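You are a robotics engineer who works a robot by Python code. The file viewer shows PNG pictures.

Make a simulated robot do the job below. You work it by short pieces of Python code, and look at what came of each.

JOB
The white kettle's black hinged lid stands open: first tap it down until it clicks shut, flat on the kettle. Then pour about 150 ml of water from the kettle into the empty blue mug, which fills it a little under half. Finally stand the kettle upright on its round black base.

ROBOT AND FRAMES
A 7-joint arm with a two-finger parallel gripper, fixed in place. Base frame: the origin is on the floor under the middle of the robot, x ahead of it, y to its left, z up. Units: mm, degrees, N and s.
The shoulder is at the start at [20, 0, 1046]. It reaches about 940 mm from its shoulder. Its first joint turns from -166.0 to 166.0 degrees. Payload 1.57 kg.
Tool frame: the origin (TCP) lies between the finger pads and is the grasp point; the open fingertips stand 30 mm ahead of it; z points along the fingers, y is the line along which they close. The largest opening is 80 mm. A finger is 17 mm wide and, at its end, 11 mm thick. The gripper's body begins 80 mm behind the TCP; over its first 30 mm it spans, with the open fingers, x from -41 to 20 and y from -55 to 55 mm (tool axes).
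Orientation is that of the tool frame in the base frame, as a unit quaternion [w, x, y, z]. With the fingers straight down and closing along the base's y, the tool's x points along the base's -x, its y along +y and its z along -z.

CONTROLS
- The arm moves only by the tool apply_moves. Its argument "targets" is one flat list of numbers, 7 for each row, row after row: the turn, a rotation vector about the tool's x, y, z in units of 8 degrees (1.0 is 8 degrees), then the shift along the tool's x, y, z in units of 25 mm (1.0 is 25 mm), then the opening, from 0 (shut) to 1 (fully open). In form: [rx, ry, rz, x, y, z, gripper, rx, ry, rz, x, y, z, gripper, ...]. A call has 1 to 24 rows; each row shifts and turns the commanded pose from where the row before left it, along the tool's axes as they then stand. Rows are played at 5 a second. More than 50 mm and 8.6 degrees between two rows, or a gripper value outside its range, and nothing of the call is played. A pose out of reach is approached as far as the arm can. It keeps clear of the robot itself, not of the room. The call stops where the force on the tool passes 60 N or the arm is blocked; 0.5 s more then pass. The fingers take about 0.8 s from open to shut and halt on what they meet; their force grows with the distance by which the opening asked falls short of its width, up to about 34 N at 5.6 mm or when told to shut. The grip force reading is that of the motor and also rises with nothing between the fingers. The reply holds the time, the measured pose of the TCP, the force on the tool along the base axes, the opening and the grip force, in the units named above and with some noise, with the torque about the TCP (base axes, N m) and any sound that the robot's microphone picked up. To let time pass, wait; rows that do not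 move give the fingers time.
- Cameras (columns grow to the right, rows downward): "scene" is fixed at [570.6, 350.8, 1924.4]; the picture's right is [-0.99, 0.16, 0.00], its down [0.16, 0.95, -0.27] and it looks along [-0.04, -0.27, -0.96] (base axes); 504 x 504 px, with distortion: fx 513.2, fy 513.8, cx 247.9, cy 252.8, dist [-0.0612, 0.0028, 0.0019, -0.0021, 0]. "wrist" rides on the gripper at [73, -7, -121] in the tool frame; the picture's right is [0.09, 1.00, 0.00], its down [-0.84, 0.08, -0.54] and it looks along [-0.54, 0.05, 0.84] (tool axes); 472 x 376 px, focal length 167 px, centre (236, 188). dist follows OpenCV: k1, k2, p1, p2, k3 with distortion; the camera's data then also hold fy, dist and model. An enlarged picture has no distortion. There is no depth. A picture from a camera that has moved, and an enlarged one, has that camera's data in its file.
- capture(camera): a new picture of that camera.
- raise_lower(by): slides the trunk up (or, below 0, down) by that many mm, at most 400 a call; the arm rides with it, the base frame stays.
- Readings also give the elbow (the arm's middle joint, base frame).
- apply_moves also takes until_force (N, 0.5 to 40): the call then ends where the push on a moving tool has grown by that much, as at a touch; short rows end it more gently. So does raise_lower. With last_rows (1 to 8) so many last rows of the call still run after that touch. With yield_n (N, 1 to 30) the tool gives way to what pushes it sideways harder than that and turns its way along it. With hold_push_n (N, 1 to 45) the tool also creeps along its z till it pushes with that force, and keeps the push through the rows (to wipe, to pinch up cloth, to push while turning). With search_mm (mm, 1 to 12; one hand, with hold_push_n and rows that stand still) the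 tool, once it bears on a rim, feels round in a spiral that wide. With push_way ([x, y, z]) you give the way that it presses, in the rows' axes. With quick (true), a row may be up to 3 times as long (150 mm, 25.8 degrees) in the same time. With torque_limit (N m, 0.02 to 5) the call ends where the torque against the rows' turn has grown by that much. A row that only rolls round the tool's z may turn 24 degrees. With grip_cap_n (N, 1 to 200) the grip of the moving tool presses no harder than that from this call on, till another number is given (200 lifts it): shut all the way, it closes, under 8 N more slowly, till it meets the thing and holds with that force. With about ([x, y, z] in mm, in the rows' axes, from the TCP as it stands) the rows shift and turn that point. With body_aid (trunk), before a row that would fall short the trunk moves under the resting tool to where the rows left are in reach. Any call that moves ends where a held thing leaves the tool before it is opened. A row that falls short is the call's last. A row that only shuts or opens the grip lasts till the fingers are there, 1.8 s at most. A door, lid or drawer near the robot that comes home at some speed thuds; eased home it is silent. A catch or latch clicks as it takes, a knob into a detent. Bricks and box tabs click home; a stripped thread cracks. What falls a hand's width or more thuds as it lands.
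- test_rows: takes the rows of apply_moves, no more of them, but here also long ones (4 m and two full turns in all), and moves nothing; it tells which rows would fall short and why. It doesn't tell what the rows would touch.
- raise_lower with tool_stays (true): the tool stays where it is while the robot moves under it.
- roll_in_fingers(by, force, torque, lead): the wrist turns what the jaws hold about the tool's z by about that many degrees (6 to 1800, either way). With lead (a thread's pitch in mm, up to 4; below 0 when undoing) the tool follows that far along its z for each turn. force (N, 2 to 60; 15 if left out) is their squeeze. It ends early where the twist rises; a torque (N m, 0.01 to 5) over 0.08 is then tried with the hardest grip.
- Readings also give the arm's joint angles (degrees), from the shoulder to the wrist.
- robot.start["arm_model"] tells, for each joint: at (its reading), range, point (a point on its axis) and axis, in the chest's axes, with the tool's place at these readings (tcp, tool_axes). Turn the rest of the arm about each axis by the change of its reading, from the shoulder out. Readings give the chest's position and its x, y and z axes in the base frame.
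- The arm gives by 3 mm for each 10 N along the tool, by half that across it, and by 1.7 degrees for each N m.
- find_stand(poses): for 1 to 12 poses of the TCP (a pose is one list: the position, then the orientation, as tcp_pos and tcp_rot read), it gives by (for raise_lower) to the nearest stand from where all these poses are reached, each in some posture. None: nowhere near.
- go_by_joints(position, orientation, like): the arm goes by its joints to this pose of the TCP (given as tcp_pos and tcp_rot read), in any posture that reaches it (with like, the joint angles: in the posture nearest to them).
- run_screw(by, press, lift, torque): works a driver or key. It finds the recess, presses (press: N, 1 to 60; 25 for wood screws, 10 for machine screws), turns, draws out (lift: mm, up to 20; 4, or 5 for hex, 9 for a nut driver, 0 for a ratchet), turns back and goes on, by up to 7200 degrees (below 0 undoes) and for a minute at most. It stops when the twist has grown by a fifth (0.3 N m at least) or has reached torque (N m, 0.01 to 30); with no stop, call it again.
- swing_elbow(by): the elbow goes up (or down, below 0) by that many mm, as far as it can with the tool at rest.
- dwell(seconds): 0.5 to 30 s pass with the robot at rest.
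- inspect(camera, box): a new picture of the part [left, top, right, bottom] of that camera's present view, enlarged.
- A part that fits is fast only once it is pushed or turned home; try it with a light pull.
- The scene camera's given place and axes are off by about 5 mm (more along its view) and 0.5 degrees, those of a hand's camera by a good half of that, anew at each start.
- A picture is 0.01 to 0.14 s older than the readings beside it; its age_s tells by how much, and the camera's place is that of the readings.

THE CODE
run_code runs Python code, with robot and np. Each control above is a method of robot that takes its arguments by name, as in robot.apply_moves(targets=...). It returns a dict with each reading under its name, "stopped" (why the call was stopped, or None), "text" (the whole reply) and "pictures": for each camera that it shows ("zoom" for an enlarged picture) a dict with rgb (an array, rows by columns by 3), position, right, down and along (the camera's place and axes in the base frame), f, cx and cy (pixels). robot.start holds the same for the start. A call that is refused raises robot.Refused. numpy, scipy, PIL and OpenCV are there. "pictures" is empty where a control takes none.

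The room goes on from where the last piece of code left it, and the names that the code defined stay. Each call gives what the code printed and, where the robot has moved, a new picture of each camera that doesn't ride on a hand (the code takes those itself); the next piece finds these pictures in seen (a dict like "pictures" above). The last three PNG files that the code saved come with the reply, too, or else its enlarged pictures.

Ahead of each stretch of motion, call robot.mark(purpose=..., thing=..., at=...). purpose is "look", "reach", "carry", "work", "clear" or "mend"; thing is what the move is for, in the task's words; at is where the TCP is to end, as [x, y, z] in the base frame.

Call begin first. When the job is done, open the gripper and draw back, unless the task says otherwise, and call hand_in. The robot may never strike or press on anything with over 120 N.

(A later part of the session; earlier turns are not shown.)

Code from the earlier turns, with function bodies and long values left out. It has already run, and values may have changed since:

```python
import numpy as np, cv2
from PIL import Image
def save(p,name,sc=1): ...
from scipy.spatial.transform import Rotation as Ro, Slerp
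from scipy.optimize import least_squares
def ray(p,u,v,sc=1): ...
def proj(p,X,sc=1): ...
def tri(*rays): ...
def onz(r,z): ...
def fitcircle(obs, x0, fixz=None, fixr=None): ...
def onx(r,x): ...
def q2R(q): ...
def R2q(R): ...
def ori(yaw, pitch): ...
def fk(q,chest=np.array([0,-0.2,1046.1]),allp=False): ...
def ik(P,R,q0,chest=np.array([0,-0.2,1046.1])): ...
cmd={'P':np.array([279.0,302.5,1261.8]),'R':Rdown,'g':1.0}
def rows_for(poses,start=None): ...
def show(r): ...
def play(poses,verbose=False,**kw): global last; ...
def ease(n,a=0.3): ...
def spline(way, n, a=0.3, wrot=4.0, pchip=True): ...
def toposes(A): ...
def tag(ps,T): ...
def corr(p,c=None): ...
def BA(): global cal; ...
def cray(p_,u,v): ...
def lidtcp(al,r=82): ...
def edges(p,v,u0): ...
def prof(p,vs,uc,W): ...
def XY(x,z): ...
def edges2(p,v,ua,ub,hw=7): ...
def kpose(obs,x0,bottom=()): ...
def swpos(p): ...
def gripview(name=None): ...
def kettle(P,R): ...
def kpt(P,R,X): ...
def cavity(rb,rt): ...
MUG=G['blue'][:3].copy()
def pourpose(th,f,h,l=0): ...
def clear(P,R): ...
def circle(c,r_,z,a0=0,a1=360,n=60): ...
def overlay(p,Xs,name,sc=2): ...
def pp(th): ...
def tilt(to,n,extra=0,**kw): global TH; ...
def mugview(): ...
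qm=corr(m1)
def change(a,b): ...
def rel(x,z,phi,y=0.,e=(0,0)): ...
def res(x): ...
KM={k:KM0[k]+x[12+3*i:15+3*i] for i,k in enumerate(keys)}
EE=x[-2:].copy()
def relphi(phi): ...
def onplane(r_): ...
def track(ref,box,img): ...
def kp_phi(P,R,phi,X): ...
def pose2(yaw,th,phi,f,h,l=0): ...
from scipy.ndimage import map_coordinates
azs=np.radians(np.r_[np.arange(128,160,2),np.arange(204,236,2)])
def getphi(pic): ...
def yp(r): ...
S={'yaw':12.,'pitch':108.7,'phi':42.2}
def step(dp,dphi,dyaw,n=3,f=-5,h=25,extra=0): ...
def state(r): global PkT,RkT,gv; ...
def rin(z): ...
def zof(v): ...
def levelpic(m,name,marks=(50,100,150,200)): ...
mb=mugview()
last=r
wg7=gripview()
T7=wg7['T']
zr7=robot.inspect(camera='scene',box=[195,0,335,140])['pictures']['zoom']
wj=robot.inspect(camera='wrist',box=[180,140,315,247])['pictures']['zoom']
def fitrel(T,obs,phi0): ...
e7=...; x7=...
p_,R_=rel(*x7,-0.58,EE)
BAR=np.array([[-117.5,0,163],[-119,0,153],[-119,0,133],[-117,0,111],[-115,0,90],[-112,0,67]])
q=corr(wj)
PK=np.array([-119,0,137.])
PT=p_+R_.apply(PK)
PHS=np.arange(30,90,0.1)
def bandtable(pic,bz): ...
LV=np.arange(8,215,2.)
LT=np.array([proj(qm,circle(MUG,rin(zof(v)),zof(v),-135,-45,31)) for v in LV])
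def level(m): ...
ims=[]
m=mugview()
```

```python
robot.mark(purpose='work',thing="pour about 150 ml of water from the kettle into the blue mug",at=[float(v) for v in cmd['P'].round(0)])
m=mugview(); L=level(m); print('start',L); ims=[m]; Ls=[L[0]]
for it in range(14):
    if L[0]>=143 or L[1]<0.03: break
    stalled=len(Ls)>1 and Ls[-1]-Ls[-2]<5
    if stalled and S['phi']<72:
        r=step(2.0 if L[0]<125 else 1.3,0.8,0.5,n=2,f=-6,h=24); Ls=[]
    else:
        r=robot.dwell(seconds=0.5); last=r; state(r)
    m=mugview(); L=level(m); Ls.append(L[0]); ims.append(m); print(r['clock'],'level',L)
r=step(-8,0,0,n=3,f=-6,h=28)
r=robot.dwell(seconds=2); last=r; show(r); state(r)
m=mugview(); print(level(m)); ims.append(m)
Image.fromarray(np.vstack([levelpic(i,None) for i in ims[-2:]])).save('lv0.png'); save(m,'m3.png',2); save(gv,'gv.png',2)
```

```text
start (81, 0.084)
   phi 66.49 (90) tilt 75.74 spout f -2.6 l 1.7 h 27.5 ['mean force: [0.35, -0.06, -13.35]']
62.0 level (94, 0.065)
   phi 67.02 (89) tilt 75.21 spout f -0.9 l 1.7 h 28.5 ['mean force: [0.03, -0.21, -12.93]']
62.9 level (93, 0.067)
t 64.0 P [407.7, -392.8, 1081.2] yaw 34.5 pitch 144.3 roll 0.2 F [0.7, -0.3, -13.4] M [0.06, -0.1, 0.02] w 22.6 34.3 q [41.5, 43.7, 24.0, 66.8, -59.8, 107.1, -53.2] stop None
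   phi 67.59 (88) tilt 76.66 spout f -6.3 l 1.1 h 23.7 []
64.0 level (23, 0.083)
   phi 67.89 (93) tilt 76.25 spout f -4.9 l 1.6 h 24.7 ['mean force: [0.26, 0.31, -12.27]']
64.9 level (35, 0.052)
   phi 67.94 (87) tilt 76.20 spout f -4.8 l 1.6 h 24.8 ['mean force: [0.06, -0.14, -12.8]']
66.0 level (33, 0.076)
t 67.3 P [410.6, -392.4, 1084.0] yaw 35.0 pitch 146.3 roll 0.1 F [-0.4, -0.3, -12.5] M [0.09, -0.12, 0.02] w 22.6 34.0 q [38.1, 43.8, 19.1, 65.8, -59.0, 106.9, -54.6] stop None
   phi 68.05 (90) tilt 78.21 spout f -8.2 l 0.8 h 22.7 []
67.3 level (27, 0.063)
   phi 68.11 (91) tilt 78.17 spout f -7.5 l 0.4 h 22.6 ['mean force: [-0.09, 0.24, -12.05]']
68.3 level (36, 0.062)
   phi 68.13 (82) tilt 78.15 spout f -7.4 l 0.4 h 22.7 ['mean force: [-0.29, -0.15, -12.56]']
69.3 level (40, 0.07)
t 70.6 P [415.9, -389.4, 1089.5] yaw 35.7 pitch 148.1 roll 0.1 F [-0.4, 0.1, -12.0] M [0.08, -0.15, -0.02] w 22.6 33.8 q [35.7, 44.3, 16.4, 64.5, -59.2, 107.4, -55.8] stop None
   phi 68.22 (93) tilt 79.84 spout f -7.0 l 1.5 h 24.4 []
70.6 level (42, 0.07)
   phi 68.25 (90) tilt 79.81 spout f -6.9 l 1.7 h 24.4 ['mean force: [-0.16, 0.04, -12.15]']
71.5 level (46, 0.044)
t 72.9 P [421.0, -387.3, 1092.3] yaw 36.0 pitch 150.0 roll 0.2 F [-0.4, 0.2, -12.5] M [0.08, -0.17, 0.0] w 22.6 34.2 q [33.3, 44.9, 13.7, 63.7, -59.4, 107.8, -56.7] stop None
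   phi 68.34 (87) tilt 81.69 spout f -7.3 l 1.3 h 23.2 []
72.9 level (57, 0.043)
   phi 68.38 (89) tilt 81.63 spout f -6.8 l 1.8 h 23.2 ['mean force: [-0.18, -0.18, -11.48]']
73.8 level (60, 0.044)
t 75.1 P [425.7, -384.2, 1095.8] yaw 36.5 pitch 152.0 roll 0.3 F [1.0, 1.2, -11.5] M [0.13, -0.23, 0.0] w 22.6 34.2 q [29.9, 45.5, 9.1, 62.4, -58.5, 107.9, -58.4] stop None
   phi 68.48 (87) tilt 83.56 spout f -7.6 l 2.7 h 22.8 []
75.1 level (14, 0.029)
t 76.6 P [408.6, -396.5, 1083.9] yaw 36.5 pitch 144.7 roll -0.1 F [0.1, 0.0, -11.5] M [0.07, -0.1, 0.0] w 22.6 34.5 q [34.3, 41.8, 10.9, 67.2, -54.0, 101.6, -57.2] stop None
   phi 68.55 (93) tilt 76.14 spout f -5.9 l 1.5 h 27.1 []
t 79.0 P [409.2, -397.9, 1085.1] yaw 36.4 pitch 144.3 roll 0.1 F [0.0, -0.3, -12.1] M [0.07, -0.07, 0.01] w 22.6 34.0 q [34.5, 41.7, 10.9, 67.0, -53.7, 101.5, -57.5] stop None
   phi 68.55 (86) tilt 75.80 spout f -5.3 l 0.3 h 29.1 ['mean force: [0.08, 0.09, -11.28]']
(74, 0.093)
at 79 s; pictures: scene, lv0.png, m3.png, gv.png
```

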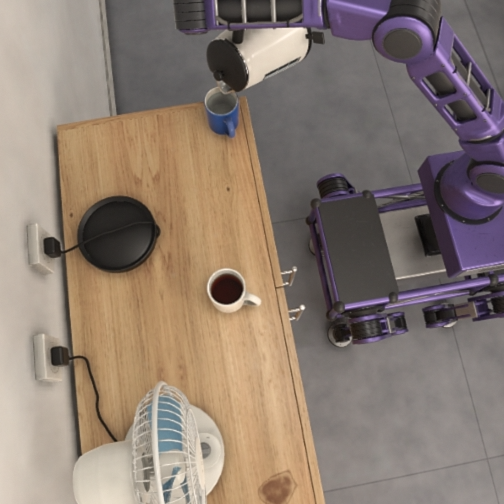

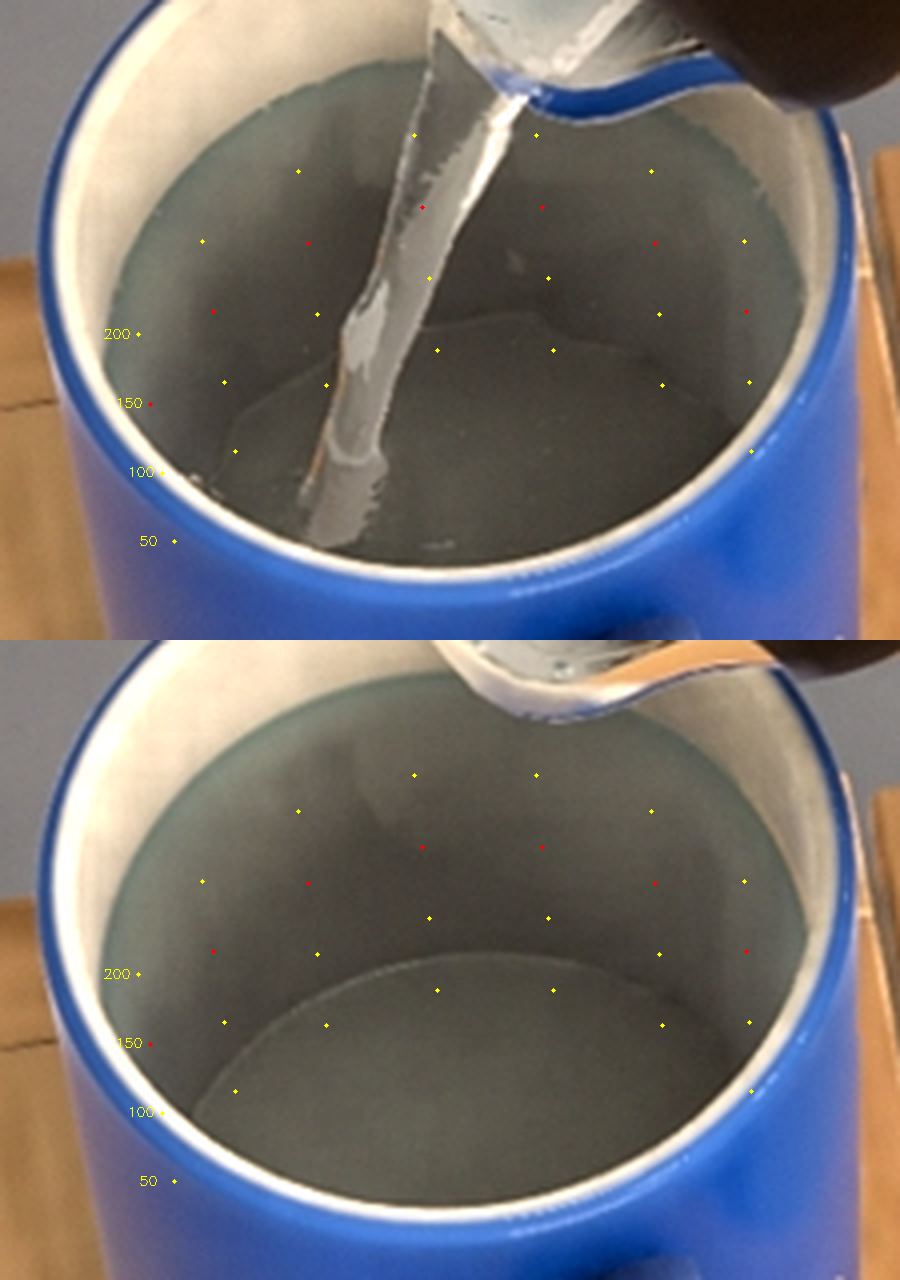

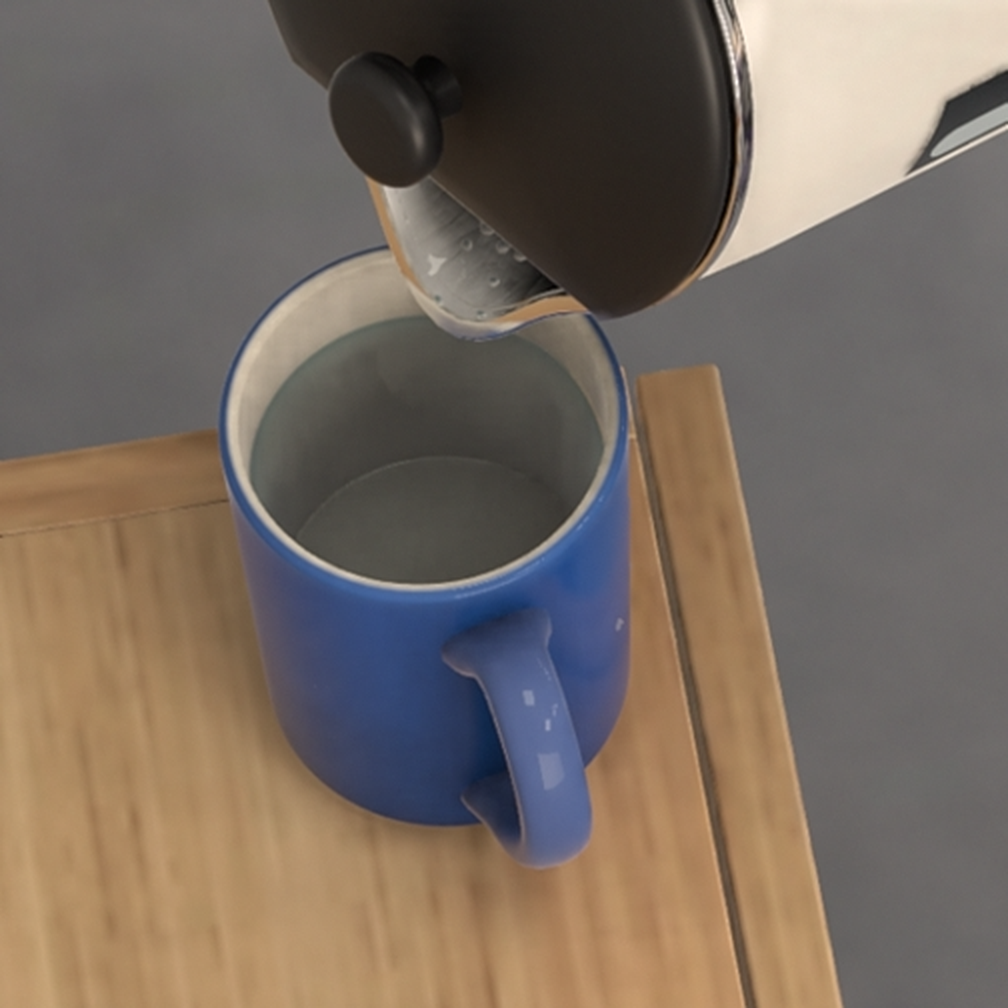

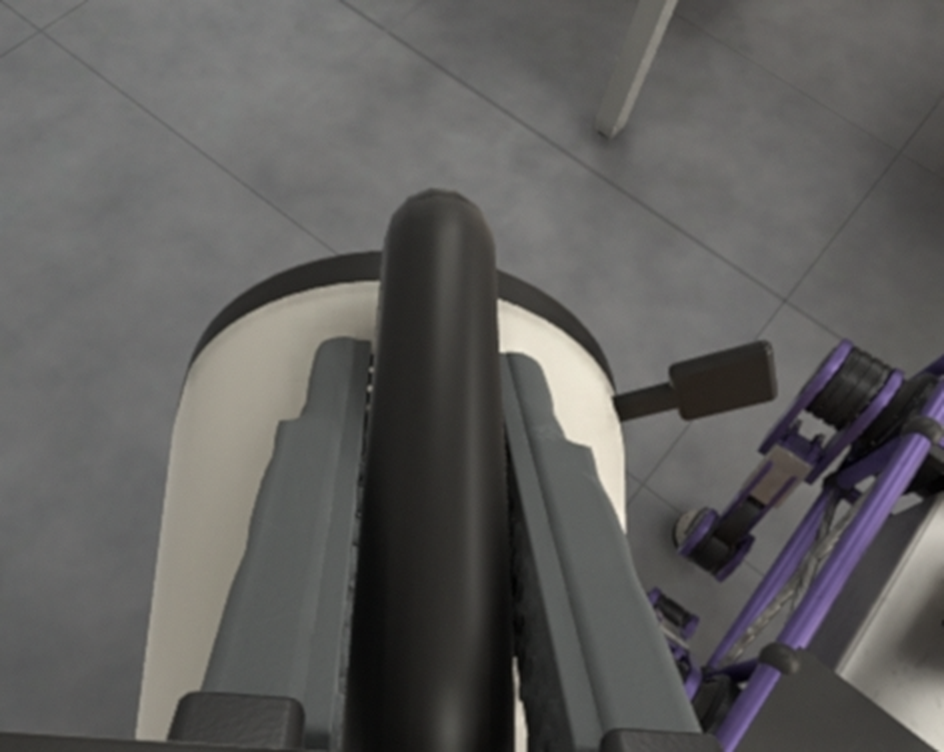

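```python
r=robot.dwell(seconds=4); last=r; show(r); print(r['mean force'])
wg8=gripview(); T8=wg8['T']
zr8=robot.inspect(camera='scene',box=[190,0,335,145])['pictures']['zoom']; save(zr8,'zr8.png',2); save(wg8,'gv.png',2)
mfull=mugview()
LV=np.arange(8,320,2.); LT=np.array([proj(qm,circle(MUG,rin(zof(v)),zof(v),-135,-45,31)) for v in LV])
def level(m):
    g=np.log(cv2.GaussianBlur(m['rgb'].astype(np.float32),(0,0),1.2)+5); g=(g[...,1]+g[...,2])/2-g[...,0]
    d=map_coordinates(g,[LT[...,1]+4,LT[...,0]],order=1)-map_coordinates(g,[LT[...,1]-4,LT[...,0]],order=1)
    sc=np.clip(d,-0.02,0.15).mean(1); i=np.argmax(sc); sl=slice(max(0,i-8),i+9); w=np.maximum(sc[sl]-0.6*sc[i],0)
    return round(float((LV[sl]*w).sum()/w.sum())),round(float(sc[i]),3)
print([level(i) for i in ims+[mfull]])
ims1=list(ims)
```

```text
t 83.0 P [409.1, -397.9, 1085.1] yaw 36.4 pitch 144.3 roll 0.1 F [0.3, 0.5, -10.7] M [0.04, -0.08, 0.02] w 22.6 33.8 q [34.5, 41.7, 10.9, 67.0, -53.7, 101.5, -57.5] stop None
[0.02, 0.11, -11.25]
[(83, 0.076), (95, 0.077), (102, 0.081), (106, 0.078), (118, 0.075), (120, 0.085), (136, 0.077), (151, 0.083), (160, 0.092), (179, 0.088), (192, 0.085), (216, 0.057), (235, 0.082), (253, 0.088), (269, 0.092), (269, 0.092)]
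at 83 s; pictures: scene, zr8.png, gv.png
```

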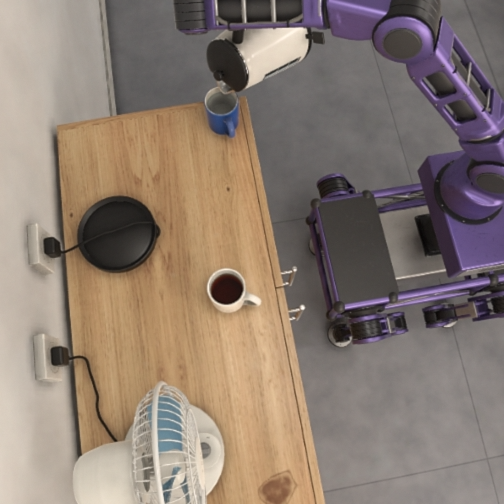

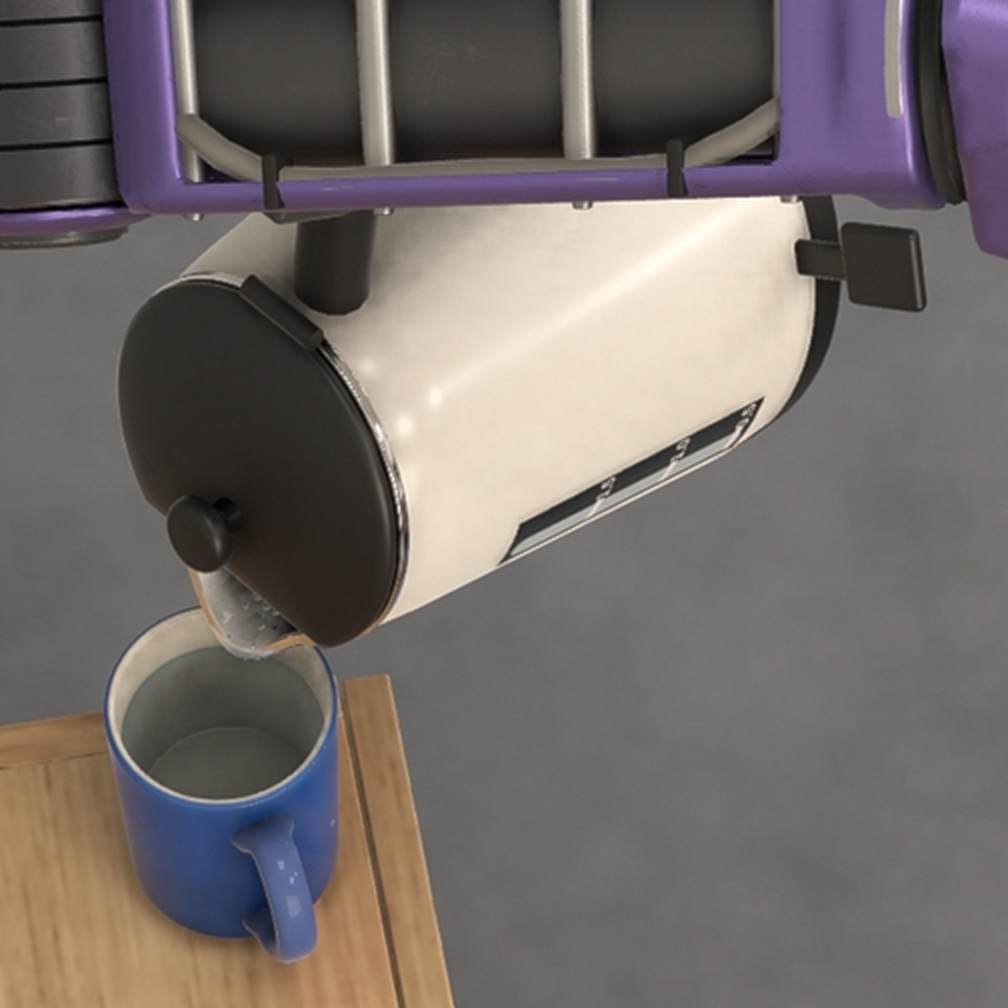

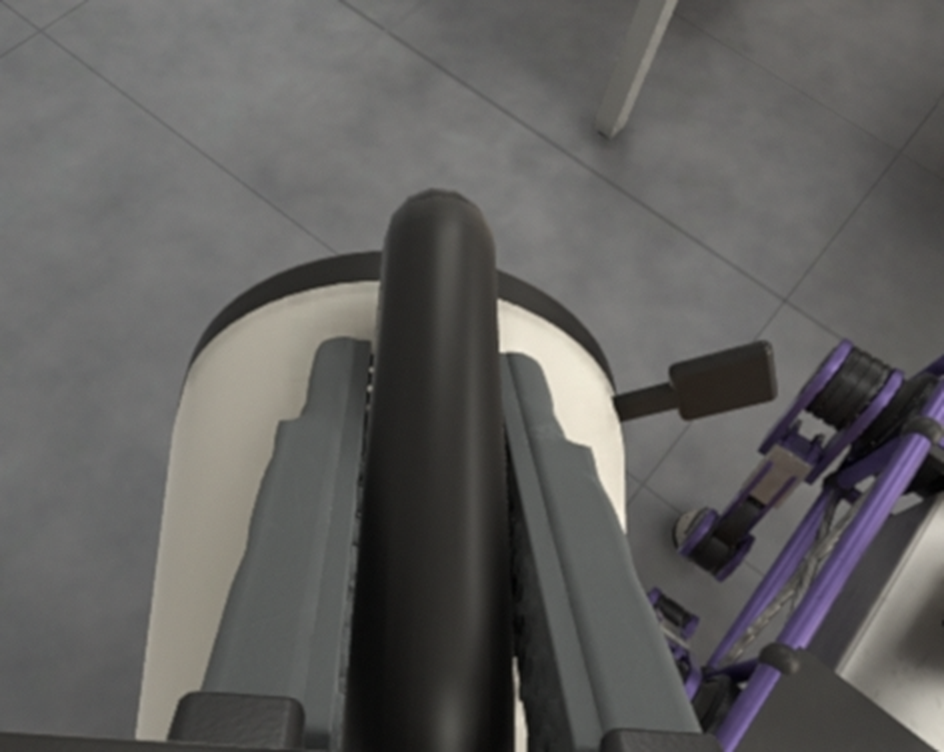

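```python
x8,e8=fitrel(T8,[('knob',zr8,197,533),('hL',zr8,248,282),('hR',zr8,314,342),('sw',zr8,882,266),('sw',wg8,723,383),('lidL',zr8,146,500)],68)
p_,R_=rel(*x8,-0.58,EE); PT=p_+R_.apply(PK); print(x8,e8,PT); print((p_+R_.apply(BAR))[:,[0,2]].round(1).tolist())
TAB=bandtable(wg8,17); print(getphi(wg8)); PHI=getphi(wg8)[0]; PkT,RkT=relphi(PHI)
def bypivot(a,phi): 
    R=ori(a[3],a[4]+phi); return np.array(a[:3])-R.apply(PT),R,a[5]
pv=cmd['P']+cmd['R'].apply(PT); print('pivot',pv,S)
KS2=np.array([592,-65,797.]); KY=8.; kf=np.array([np.cos(np.radians(KY)),np.sin(np.radians(KY)),0])
pvS=KS2+PK[0]*kf+[0,0,PK[2]]; print(pvS)
way=[[*pv,S['yaw'],S['pitch']-PHI,0],[392,-350,1122,29,58,0],[415,-200,1112,17,40,0],[465,-100,1072,10,29,0],[*pvS[:2],1020,KY,23,0]]
A=spline(way,20,a=0.3,pchip=False); seq=[bypivot(a,PHI) for a in A]
for a,(P,R,_) in zip(A,seq): print(a.round(0).tolist(),clear(P,R))
print(robot.test_rows(targets=rows_for(seq))['text'])
```

```text
[-68.08725658 143.35915223  68.61133381] 3.5902421867216225 [ -7.24710156   0.71403253 -27.59932523]
[[-18.1, -51.3], [-13.1, -42.5], [-5.8, -23.9], [0.4, -2.7], [6.2, 17.6], [11.8, 40.1]]
(68.39, 102)
pivot [ 429.64077652 -382.33341057 1094.00565644] {'yaw': 36.5, 'pitch': 144.2, 'phi': 68.55, 'tilt': np.float64(75.79601363117494)}
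[474.15809982 -81.56159901 934.        ]
[428.0, -381.0, 1095.0, 36.0, 75.0, 0.0] [382.  26.  45. 101.]
[422.0, -379.0, 1099.0, 35.0, 73.0, 0.0] [379.  34.  49. 103.]
[414.0, -374.0, 1106.0, 34.0, 69.0, 0.0] [375.  46.  59. 105.]
[404.0, -367.0, 1113.0, 32.0, 65.0, 0.0] [369.  53.  75. 108.]
[395.0, -356.0, 1120.0, 30.0, 60.0, 0.0] [363.  57.  88. 109.]
[389.0, -340.0, 1124.0, 28.0, 55.0, 0.0] [353.  57.  85. 107.]
[387.0, -319.0, 1126.0, 26.0, 52.0, 0.0] [338.  52.  77. 103.]
[388.0, -294.0, 1125.0, 23.0, 48.0, 0.0] [320.  45.  64.  97.]
[393.0, -267.0, 1122.0, 21.0, 46.0, 0.0] [297.  39.  51.  91.]
[401.0, -239.0, 1118.0, 20.0, 43.0, 0.0] [270.  38.  40.  86.]
[411.0, -209.0, 1113.0, 18.0, 41.0, 0.0] [240.  42.  33.  84.]
[423.0, -181.0, 1109.0, 16.0, 38.0, 0.0] [209.  50.  33.  82.]
[436.0, -154.0, 1104.0, 14.0, 36.0, 0.0] [178.  64.  40.  80.]
[448.0, -131.0, 1096.0, 12.0, 34.0, 0.0] [149.  79.  51.  76.]
[459.0, -111.0, 1085.0, 11.0, 31.0, 0.0] [122.  93.  62.  69.]
[466.0, -98.0, 1068.0, 10.0, 28.0, 0.0] [103. 104.  71.  57.]
[470.0, -90.0, 1050.0, 9.0, 26.0, 0.0] [ 91. 112.  78.  43.]
[473.0, -85.0, 1034.0, 8.0, 24.0, 0.0] [ 84. 117.  83.  30.]
[474.0, -82.0, 1023.0, 8.0, 23.0, 0.0] [ 81. 120.  86.  23.]
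[474.0, -82.0, 1020.0, 8.0, 23.0, 0.0] [ 80. 120.  86.  20.]
every row is in reach
at 83 s; pictures: scene
```

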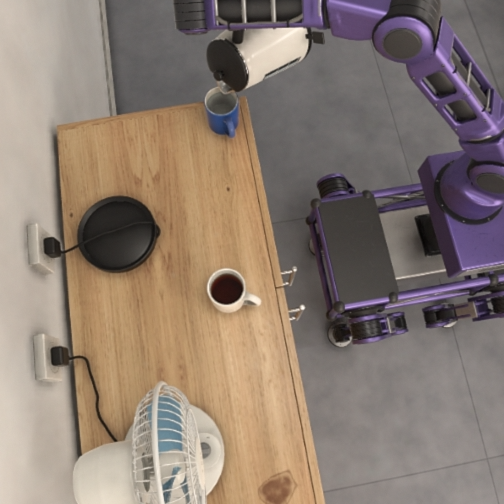

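```python
robot.mark(purpose='mend',thing="stand the white kettle on the counter, to pour the excess water back into it",at=[float(v) for v in bypivot([*pvS,KY,0,0],PHI)[0].round(0)])
r=play(seq); gv=gripview('gv.png'); print(getphi(gv))
zt9=robot.inspect(camera='scene',box=[130,90,330,290])['pictures']['zoom']; save(zt9,'zt9.png',2)
```

```text
t 87.2 P [464.7, -81.3, 994.5] yaw 7.8 pitch 92.4 roll -0.2 F [-2.1, -1.0, -4.5] M [-0.09, 0.51, 0.02] w 22.6 34.5 q [30.1, 19.5, 24.5, 104.2, -10.1, 60.6, -9.5] stop None
(55.95, 60)
at 87 s; pictures: scene, gv.png, zt9.png
```

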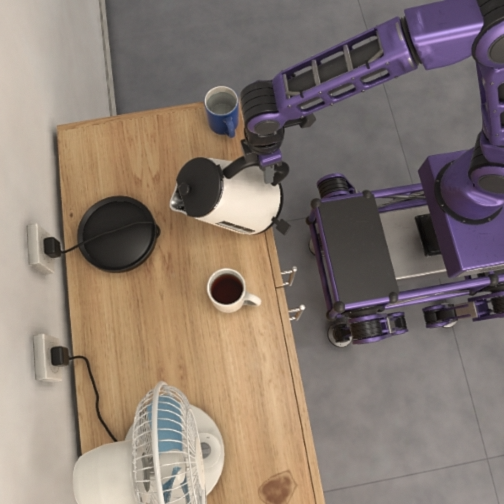

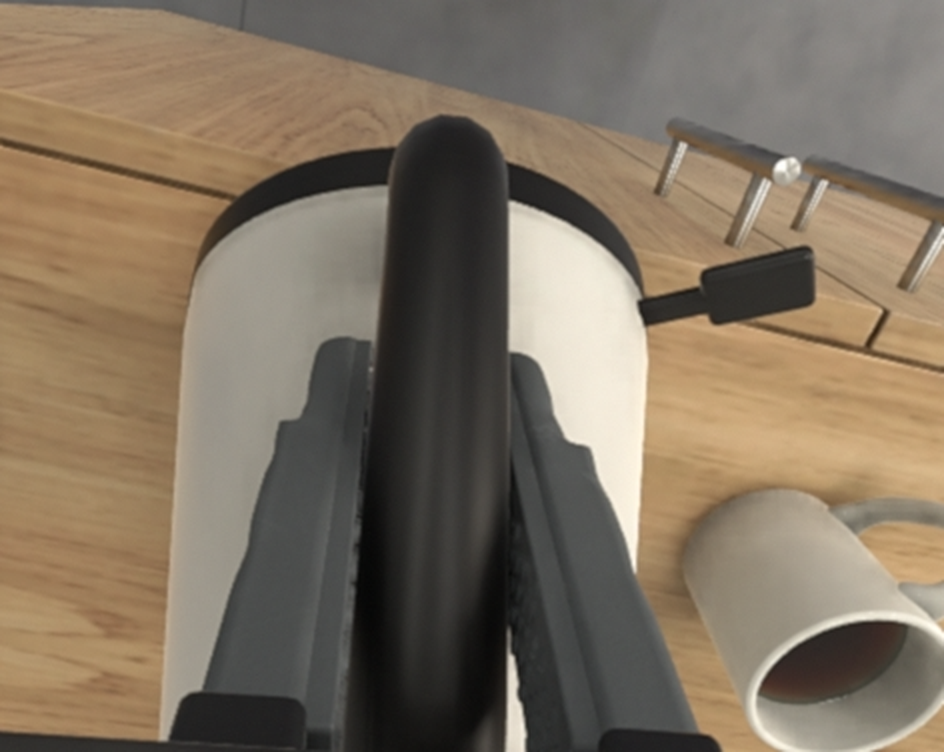

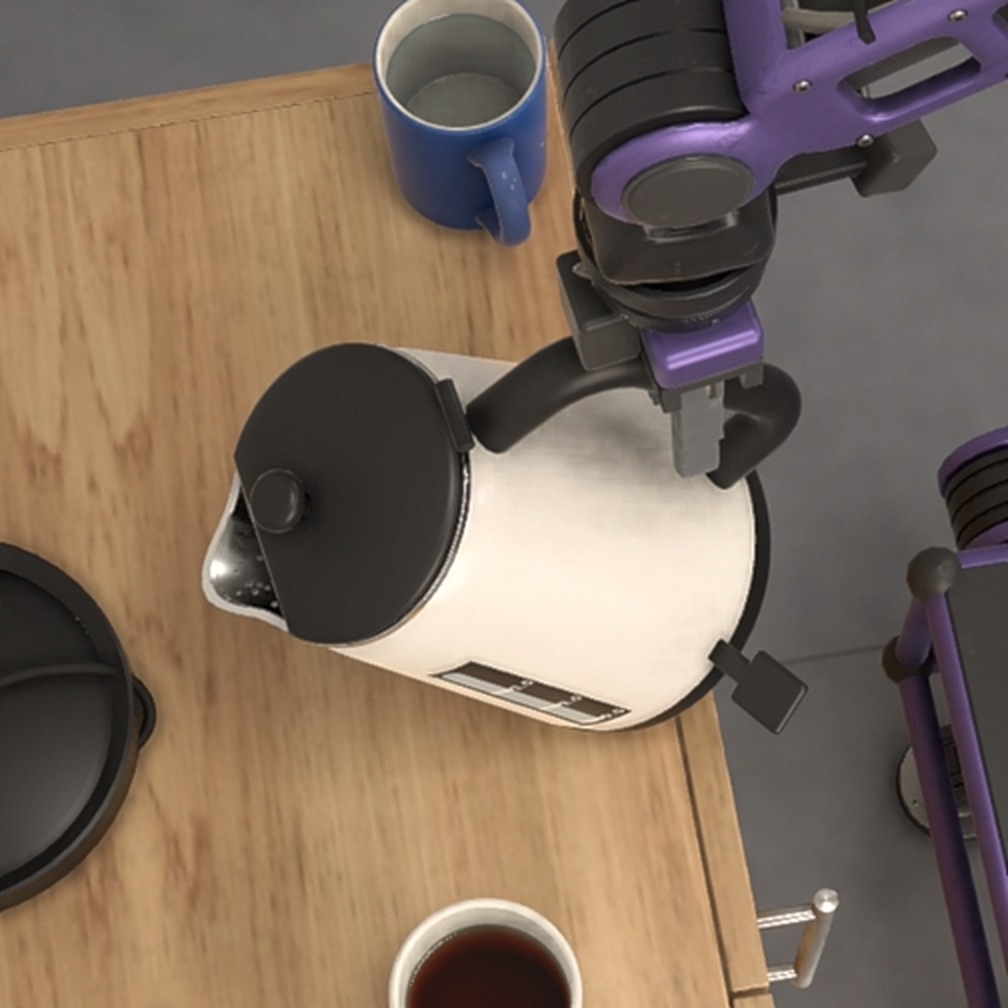

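```python
r=robot.dwell(seconds=0.5); last=r; show(r)
gv=gripview('gv.png'); T9=gv['T']
zt9=robot.inspect(camera='scene',box=[160,120,300,260])['pictures']['zoom']; save(zt9,'zt9.png',2)
```

```text
t 87.7 P [464.7, -81.3, 994.5] yaw 7.8 pitch 92.4 roll -0.2 F [-2.5, 0.0, -4.6] M [-0.08, 0.39, 0.02] w 22.9 34.3 q [30.2, 19.5, 24.5, 104.3, -10.1, 60.5, -9.5] stop None
at 88 s; pictures: scene, gv.png, zt9.png
```

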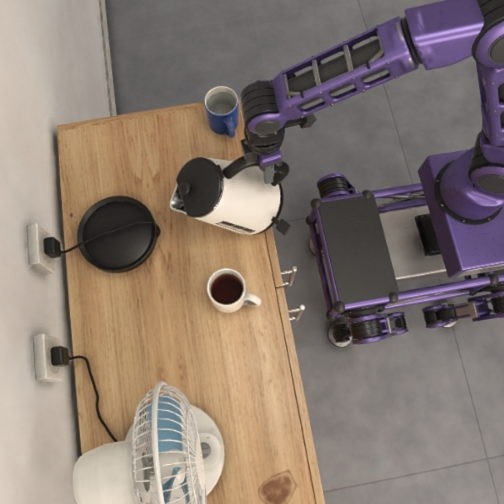

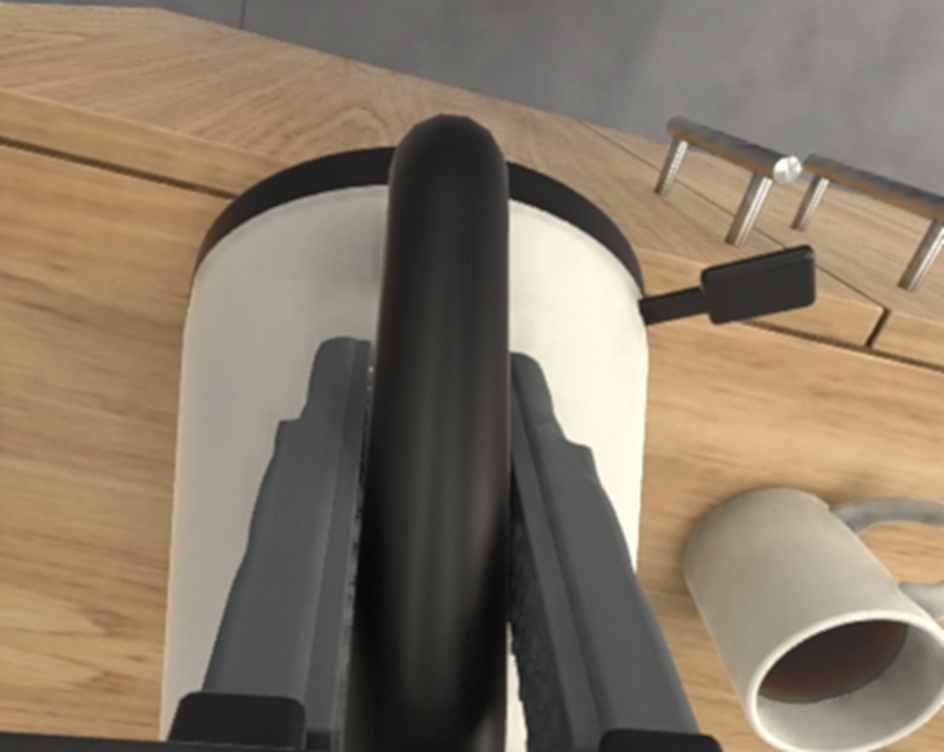

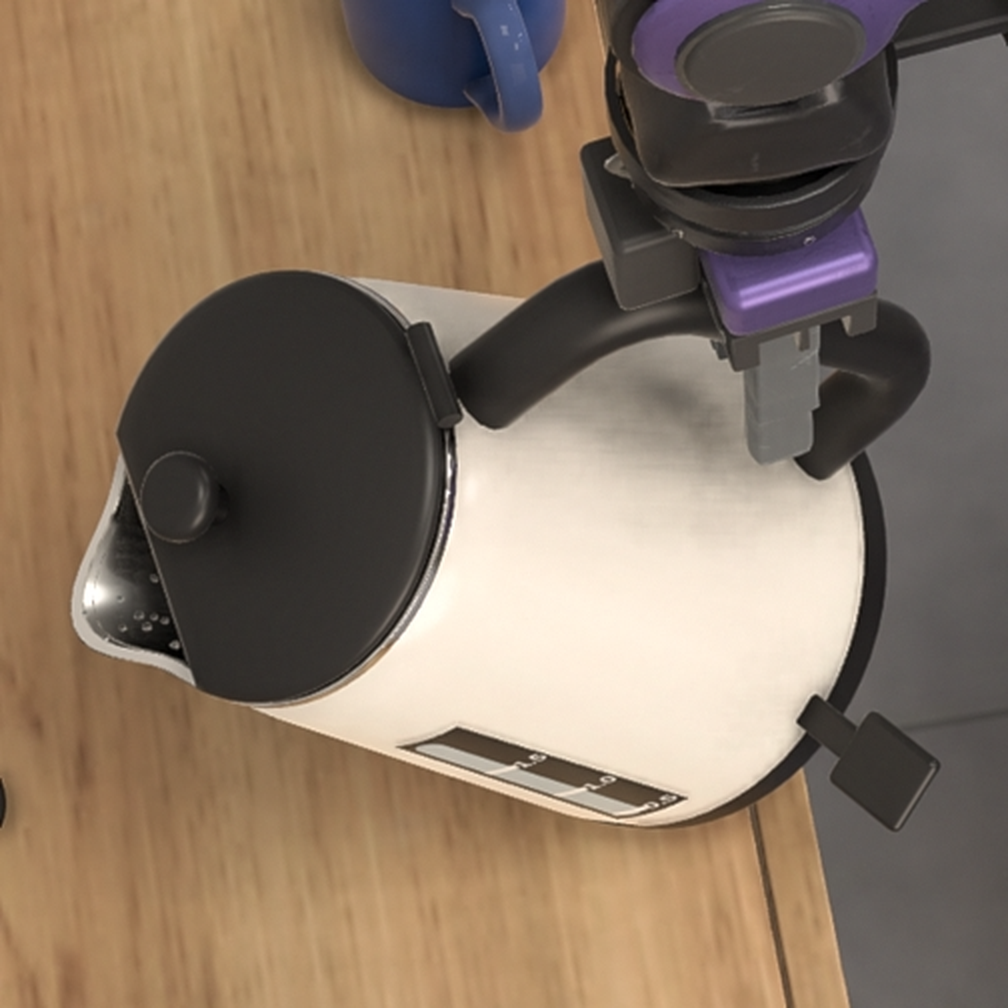

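```python
x9,e9=fitrel(T9,[('knob',zt9,179,496),('hL',zt9,419,324),('hR',zt9,450,421),('sw',zt9,885,770),('sw',gv,759,288),('lidL',zt9,117,437),('lidR',zt9,196,686),('spout',zt9,72,615)],56)
p_,R_=rel(*x9,-0.58,EE); print(x9,e9,p_+R_.apply(PK)); B=(p_+R_.apply(BAR)); print(B[:,[0,2]].round(1).tolist())
PkT,RkT=p_,R_
print('edge',kpt(*T9,[77,0,0]),'tilt',92.4-x9[2])
print('tip corner in kettle',R_.inv().apply(np.array([-8.6,0,30])-p_))
```

```text
[-26.23824283 151.75348635  54.89265114] 2.9848526539536806 [ -7.67739122   0.71403253 -28.75640332]
[[-23.9, -49.2], [-16.9, -41.8], [-5.4, -25.5], [5.6, -6.3], [16.1, 12.0], [26.9, 32.5]]
edge [545.03849582 -72.02751693 794.86933496] tilt 37.50734885782856
tip corner in kettle [-84.45092734  -0.31075638  89.46116335]
at 88 s; pictures: none, as the robot has not moved
```

```python
PT=p_+R_.apply(PK); TAB=bandtable(gv,17); print(getphi(gv))
def pivot_from_edge(E,th):
    t=np.radians(th); a,b=PK[0]-77,PK[2]
    return np.array(E)+(a*np.cos(t)+b*np.sin(t))*kf+[0,0,-a*np.sin(t)+b*np.cos(t)]
E=KS2+77*kf; E[2]=795.5
pv=cmd['P']+cmd['R'].apply(PT); pe=pivot_from_edge(E,41)+[0,0,12]; print(pv,pe)
pit=23+PHI
way=[[*pv,KY,pit,0],[*(pv+kf*14+[0,0,24]),KY,pit,0],[*(pv+kf*75+[0,0,32]),KY,pit+1,0],[*pe,KY,pit+2,0]]
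A=spline(way,11,a=0.4); seq=[bypivot(a,0) for a in A]
robot.mark(purpose='mend',thing="stand the white kettle on the counter, to pour the excess water back into it",at=[float(v) for v in bypivot([*pvS,KY,0,0],52)[0].round(0)])
r=play(seq); gv=gripview('gv.png'); PHI=getphi(gv)[0]; print(getphi(gv)); PkT,RkT=relphi(PHI)
print('edge',kpt(*gv['T'],[77,0,0]),'tilt',yp(r)[1]-PHI)
```

```text
(56.03, 64)
[ 474.61187144  -81.49782557 1021.14629977] [ 610.77252094  -62.36169424 1039.48278217]
t 90.2 P [601.8, -63.4, 1010.8] yaw 7.8 pitch 93.6 roll -0.1 F [0.5, -0.1, -11.5] M [-0.08, 0.42, 0.01] w 22.6 34.3 q [18.5, 40.2, 22.1, 68.5, -15.1, 77.4, -5.0] stop None
(49.96, 77)
edge [658.3490059  -57.12718577 804.64792072] tilt 43.60879218142163
at 90 s; pictures: scene, gv.png
```

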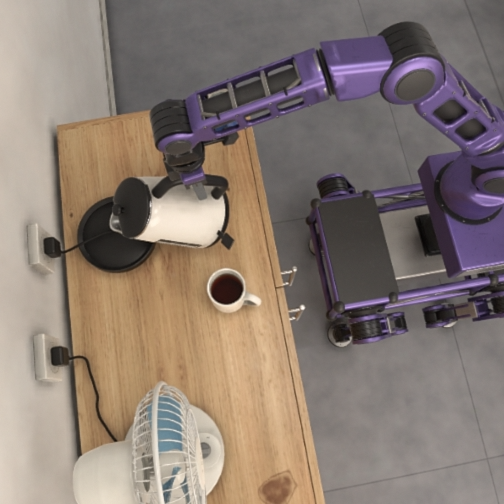

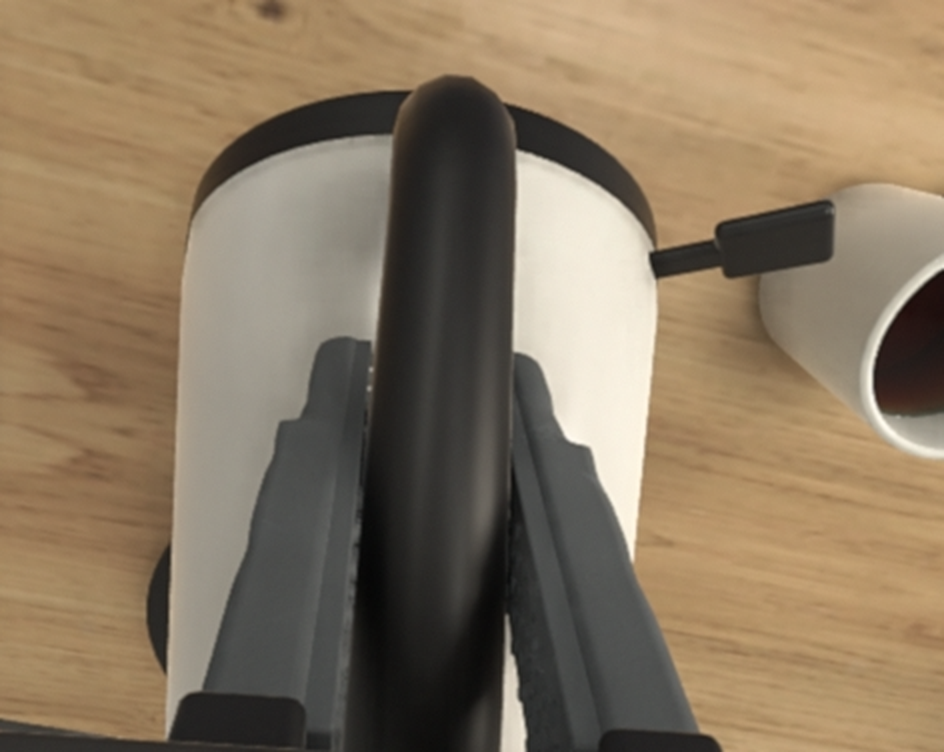

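```python
gv=gripview(); PHI=getphi(gv)[0]-0.8; pit=23+68.39+2; th0=pit-PHI; print(PHI,th0)
E=np.array([662,-56.5,795.])
pv=cmd['P']+cmd['R'].apply(PT)
way=[[*pv,KY,th0,0]]+[[*pivot_from_edge(E+[0,0,2*(1-t/th0)],t),KY,t,0] for t in (th0-1.5,36,27,18,9,0)]
A=spline(way,20,a=0.4); seq=[bypivot(a,PHI) for a in A]
print(robot.test_rows(targets=rows_for(seq))['text'])
r=play(seq+[seq[-1]]*2,verbose=True); gv=gripview('gv.png'); print(getphi(gv))
zt=robot.inspect(camera='scene',box=[150,130,310,290])['pictures']['zoom']; save(zt,'zt9.png',2)
```

```text
49.160000000000004 44.23
every row is in reach
clock: 94.7
tcp_pos: [479.6, -80.1, 911.2]
tcp_rot: [0.355, -0.064, 0.932, 0.024]
contact_force: [0.8, -0.1, 1.5]
mean force: [-0.07, 0.23, 0.03]
moment: [-0.37, 0.24, -0.16]
grip_width: 22.6
gripper_force: 34.1
joint angles: [63.2, 25.8, 50.3, 136.7, -0.3, -11.4, -30.1]
elbow: [125.5, -144.9, 1360.3]
joints allow a turn about the tool's z of: [310.0, -210.0]
trunk travel left (down, up): [-61.0, 54.0]
chest position: [0.4, -0.6, 1045.2]
chest axes: [[1.0, 0.0, 0.0], [0.0, 1.0, 0.0], [0.0, 0.0, 1.0]]
t 94.7 P [479.6, -80.1, 911.2] yaw 7.8 pitch 48.3 roll -0.0 F [0.8, -0.1, 1.5] M [-0.37, 0.24, -0.16] w 22.6 34.1 q [63.2, 25.8, 50.3, 136.7, -0.3, -11.4, -30.1] stop None
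(48.6, 44)
at 95 s; pictures: scene, gv.png, zt9.png
```

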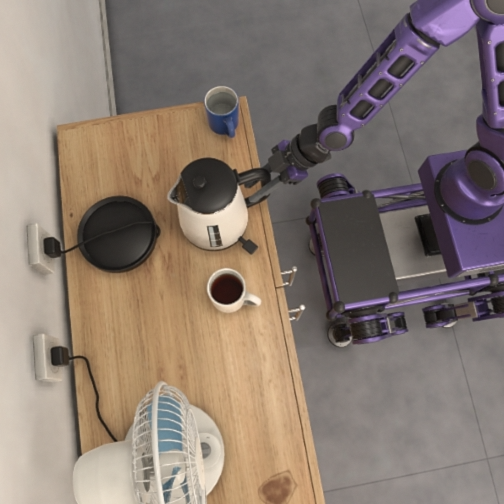

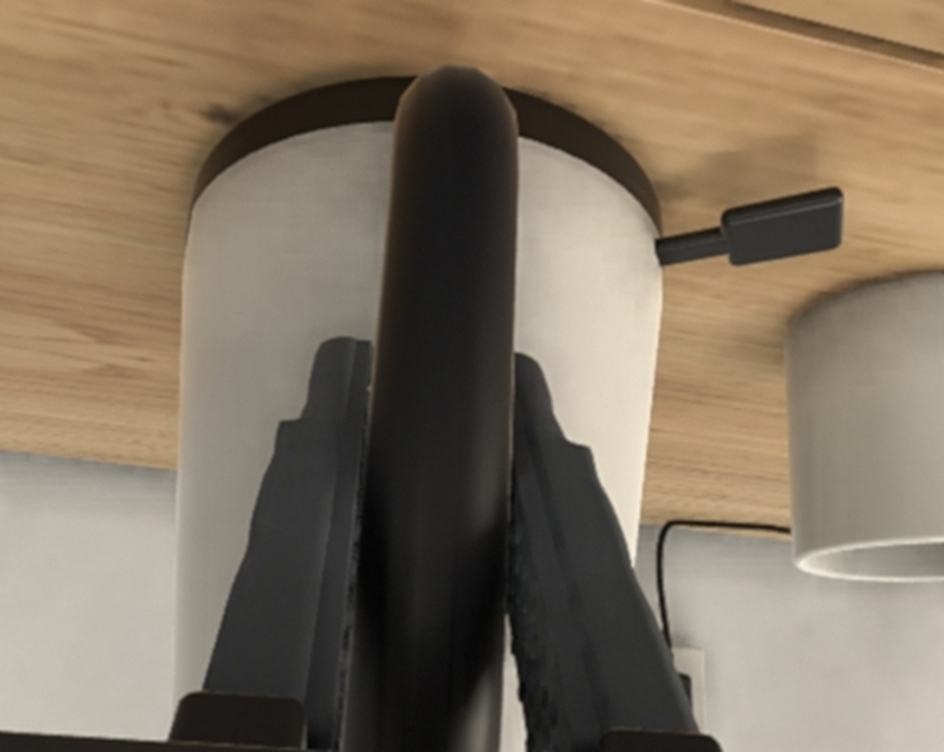

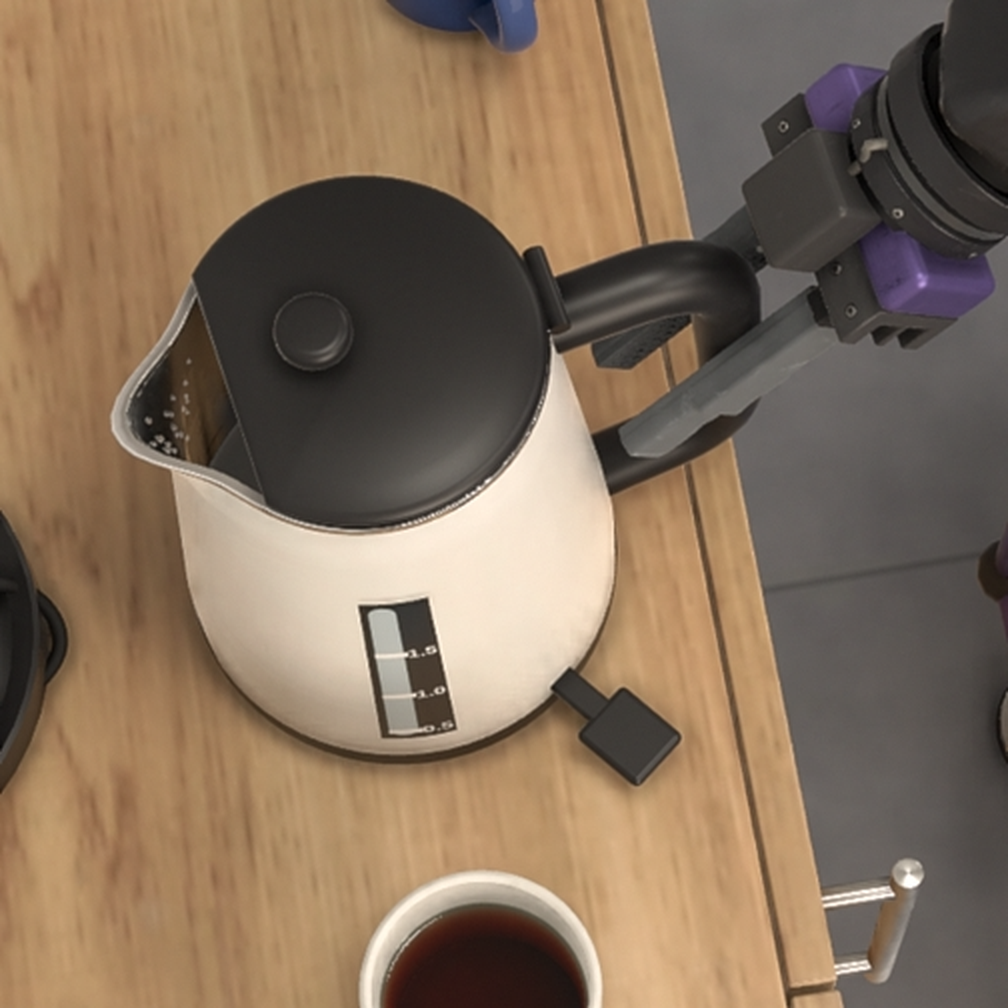

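```python
def kstand(obs,x0):
    rs=[(k,cray(p_,u,v),0.5 if 'T' in p_ else 1) for k,p_,u,v in obs]
    def res(x):
        R=Ro.from_euler('z',x[3],degrees=True); out=[(x[2]-796.5)/1.0]
        for k,(o,d),w in rs:
            e=x[:3]+R.apply(KM[k])-o; out+=list((e-d*(e@d))/w)
        return out
    r=least_squares(res,x0); return r.x,np.abs(r.fun).max().round(1)
ks,e=kstand([('knob',zt,313,331),('hL',zt,534,250),('hR',zt,558,328),('sw',zt,630,734),('sw',gv,785,231),('lidL',zt,192,277),('lidR',zt,266,505),('spout',zt,112,422)],[586,-66,796.5,8]); print(ks,e)
def KW(X): return ks[:3]+Ro.from_euler('z',ks[3],degrees=True).apply(X)
KY=ks[3]; pit=PHI
P=cmd['P']
way=[[*P,8,pit,0.62],[*KW([-122,0,150]),8,pit,0.62],[*KW([-115,0,235]),8,58,0.62],[*KW([-60,0,283]),KY,76,0.6],[*KW([10,0,277]),KY,90,0.58]]
A=spline(way,11,pchip=False); seq=[(P,cmd['R'],0.62)]+toposes(A)
for P_,R_,_ in seq: print((Ro.from_euler('z',-KY,degrees=True).apply(P_+R_.apply([[-8.6,0,30],[8.6,0,30],[-20,0,-80]])-ks[:3]))[:,[0,2]].round(0).tolist())
print(robot.test_rows(targets=rows_for(seq))['text'])
robot.mark(purpose='mend',thing="the knob of the kettle's lid, to open it for the excess water",at=[float(v) for v in KW([14,0,246]).round(0)])
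r=play(seq)
T10=(np.array(r['tcp_pos']),q2R(r['tcp_rot']))
w10=robot.capture(camera='wrist')['pictures']['wrist']; save(w10,'w10.png',2)
wk=robot.inspect(camera='wrist',box=[165,70,315,190])['pictures']['zoom']; save(wk,'wk.png',2); tag([w10,wk],T10)
zu=robot.inspect(camera='scene',box=[150,130,310,290])['pictures']['zoom']; save(zu,'zt9.png',2)
```

```text
[585.18277381 -63.93418341 796.26805882   9.09786645] 1.4
[[-80.0, 94.0], [-93.0, 83.0], [-143.0, 185.0]]
[[-84.0, 102.0], [-97.0, 91.0], [-147.0, 193.0]]
[[-93.0, 125.0], [-106.0, 114.0], [-157.0, 216.0]]
[[-100.0, 158.0], [-113.0, 147.0], [-161.0, 250.0]]
[[-98.0, 192.0], [-112.0, 182.0], [-153.0, 288.0]]
[[-89.0, 221.0], [-103.0, 213.0], [-134.0, 322.0]]
[[-74.0, 242.0], [-89.0, 235.0], [-108.0, 347.0]]
[[-54.0, 254.0], [-70.0, 249.0], [-75.0, 362.0]]
[[-30.0, 257.0], [-47.0, 253.0], [-39.0, 367.0]]
[[-6.0, 253.0], [-23.0, 252.0], [-4.0, 364.0]]
[[12.0, 249.0], [-5.0, 248.0], [21.0, 359.0]]
[[19.0, 247.0], [1.0, 247.0], [30.0, 357.0]]
every row is in reach
t 98.6 P [594.9, -61.0, 1074.1] yaw 9.1 pitch 90.2 roll 0.0 F [-0.7, 0.1, 0.9] M [0.0, 0.04, -0.02] w 46.6 0.2 q [32.6, 40.9, 48.8, 67.0, -29.7, 84.5, 2.5] stop None
at 99 s; pictures: scene, w10.png, wk.png, zt9.png
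```

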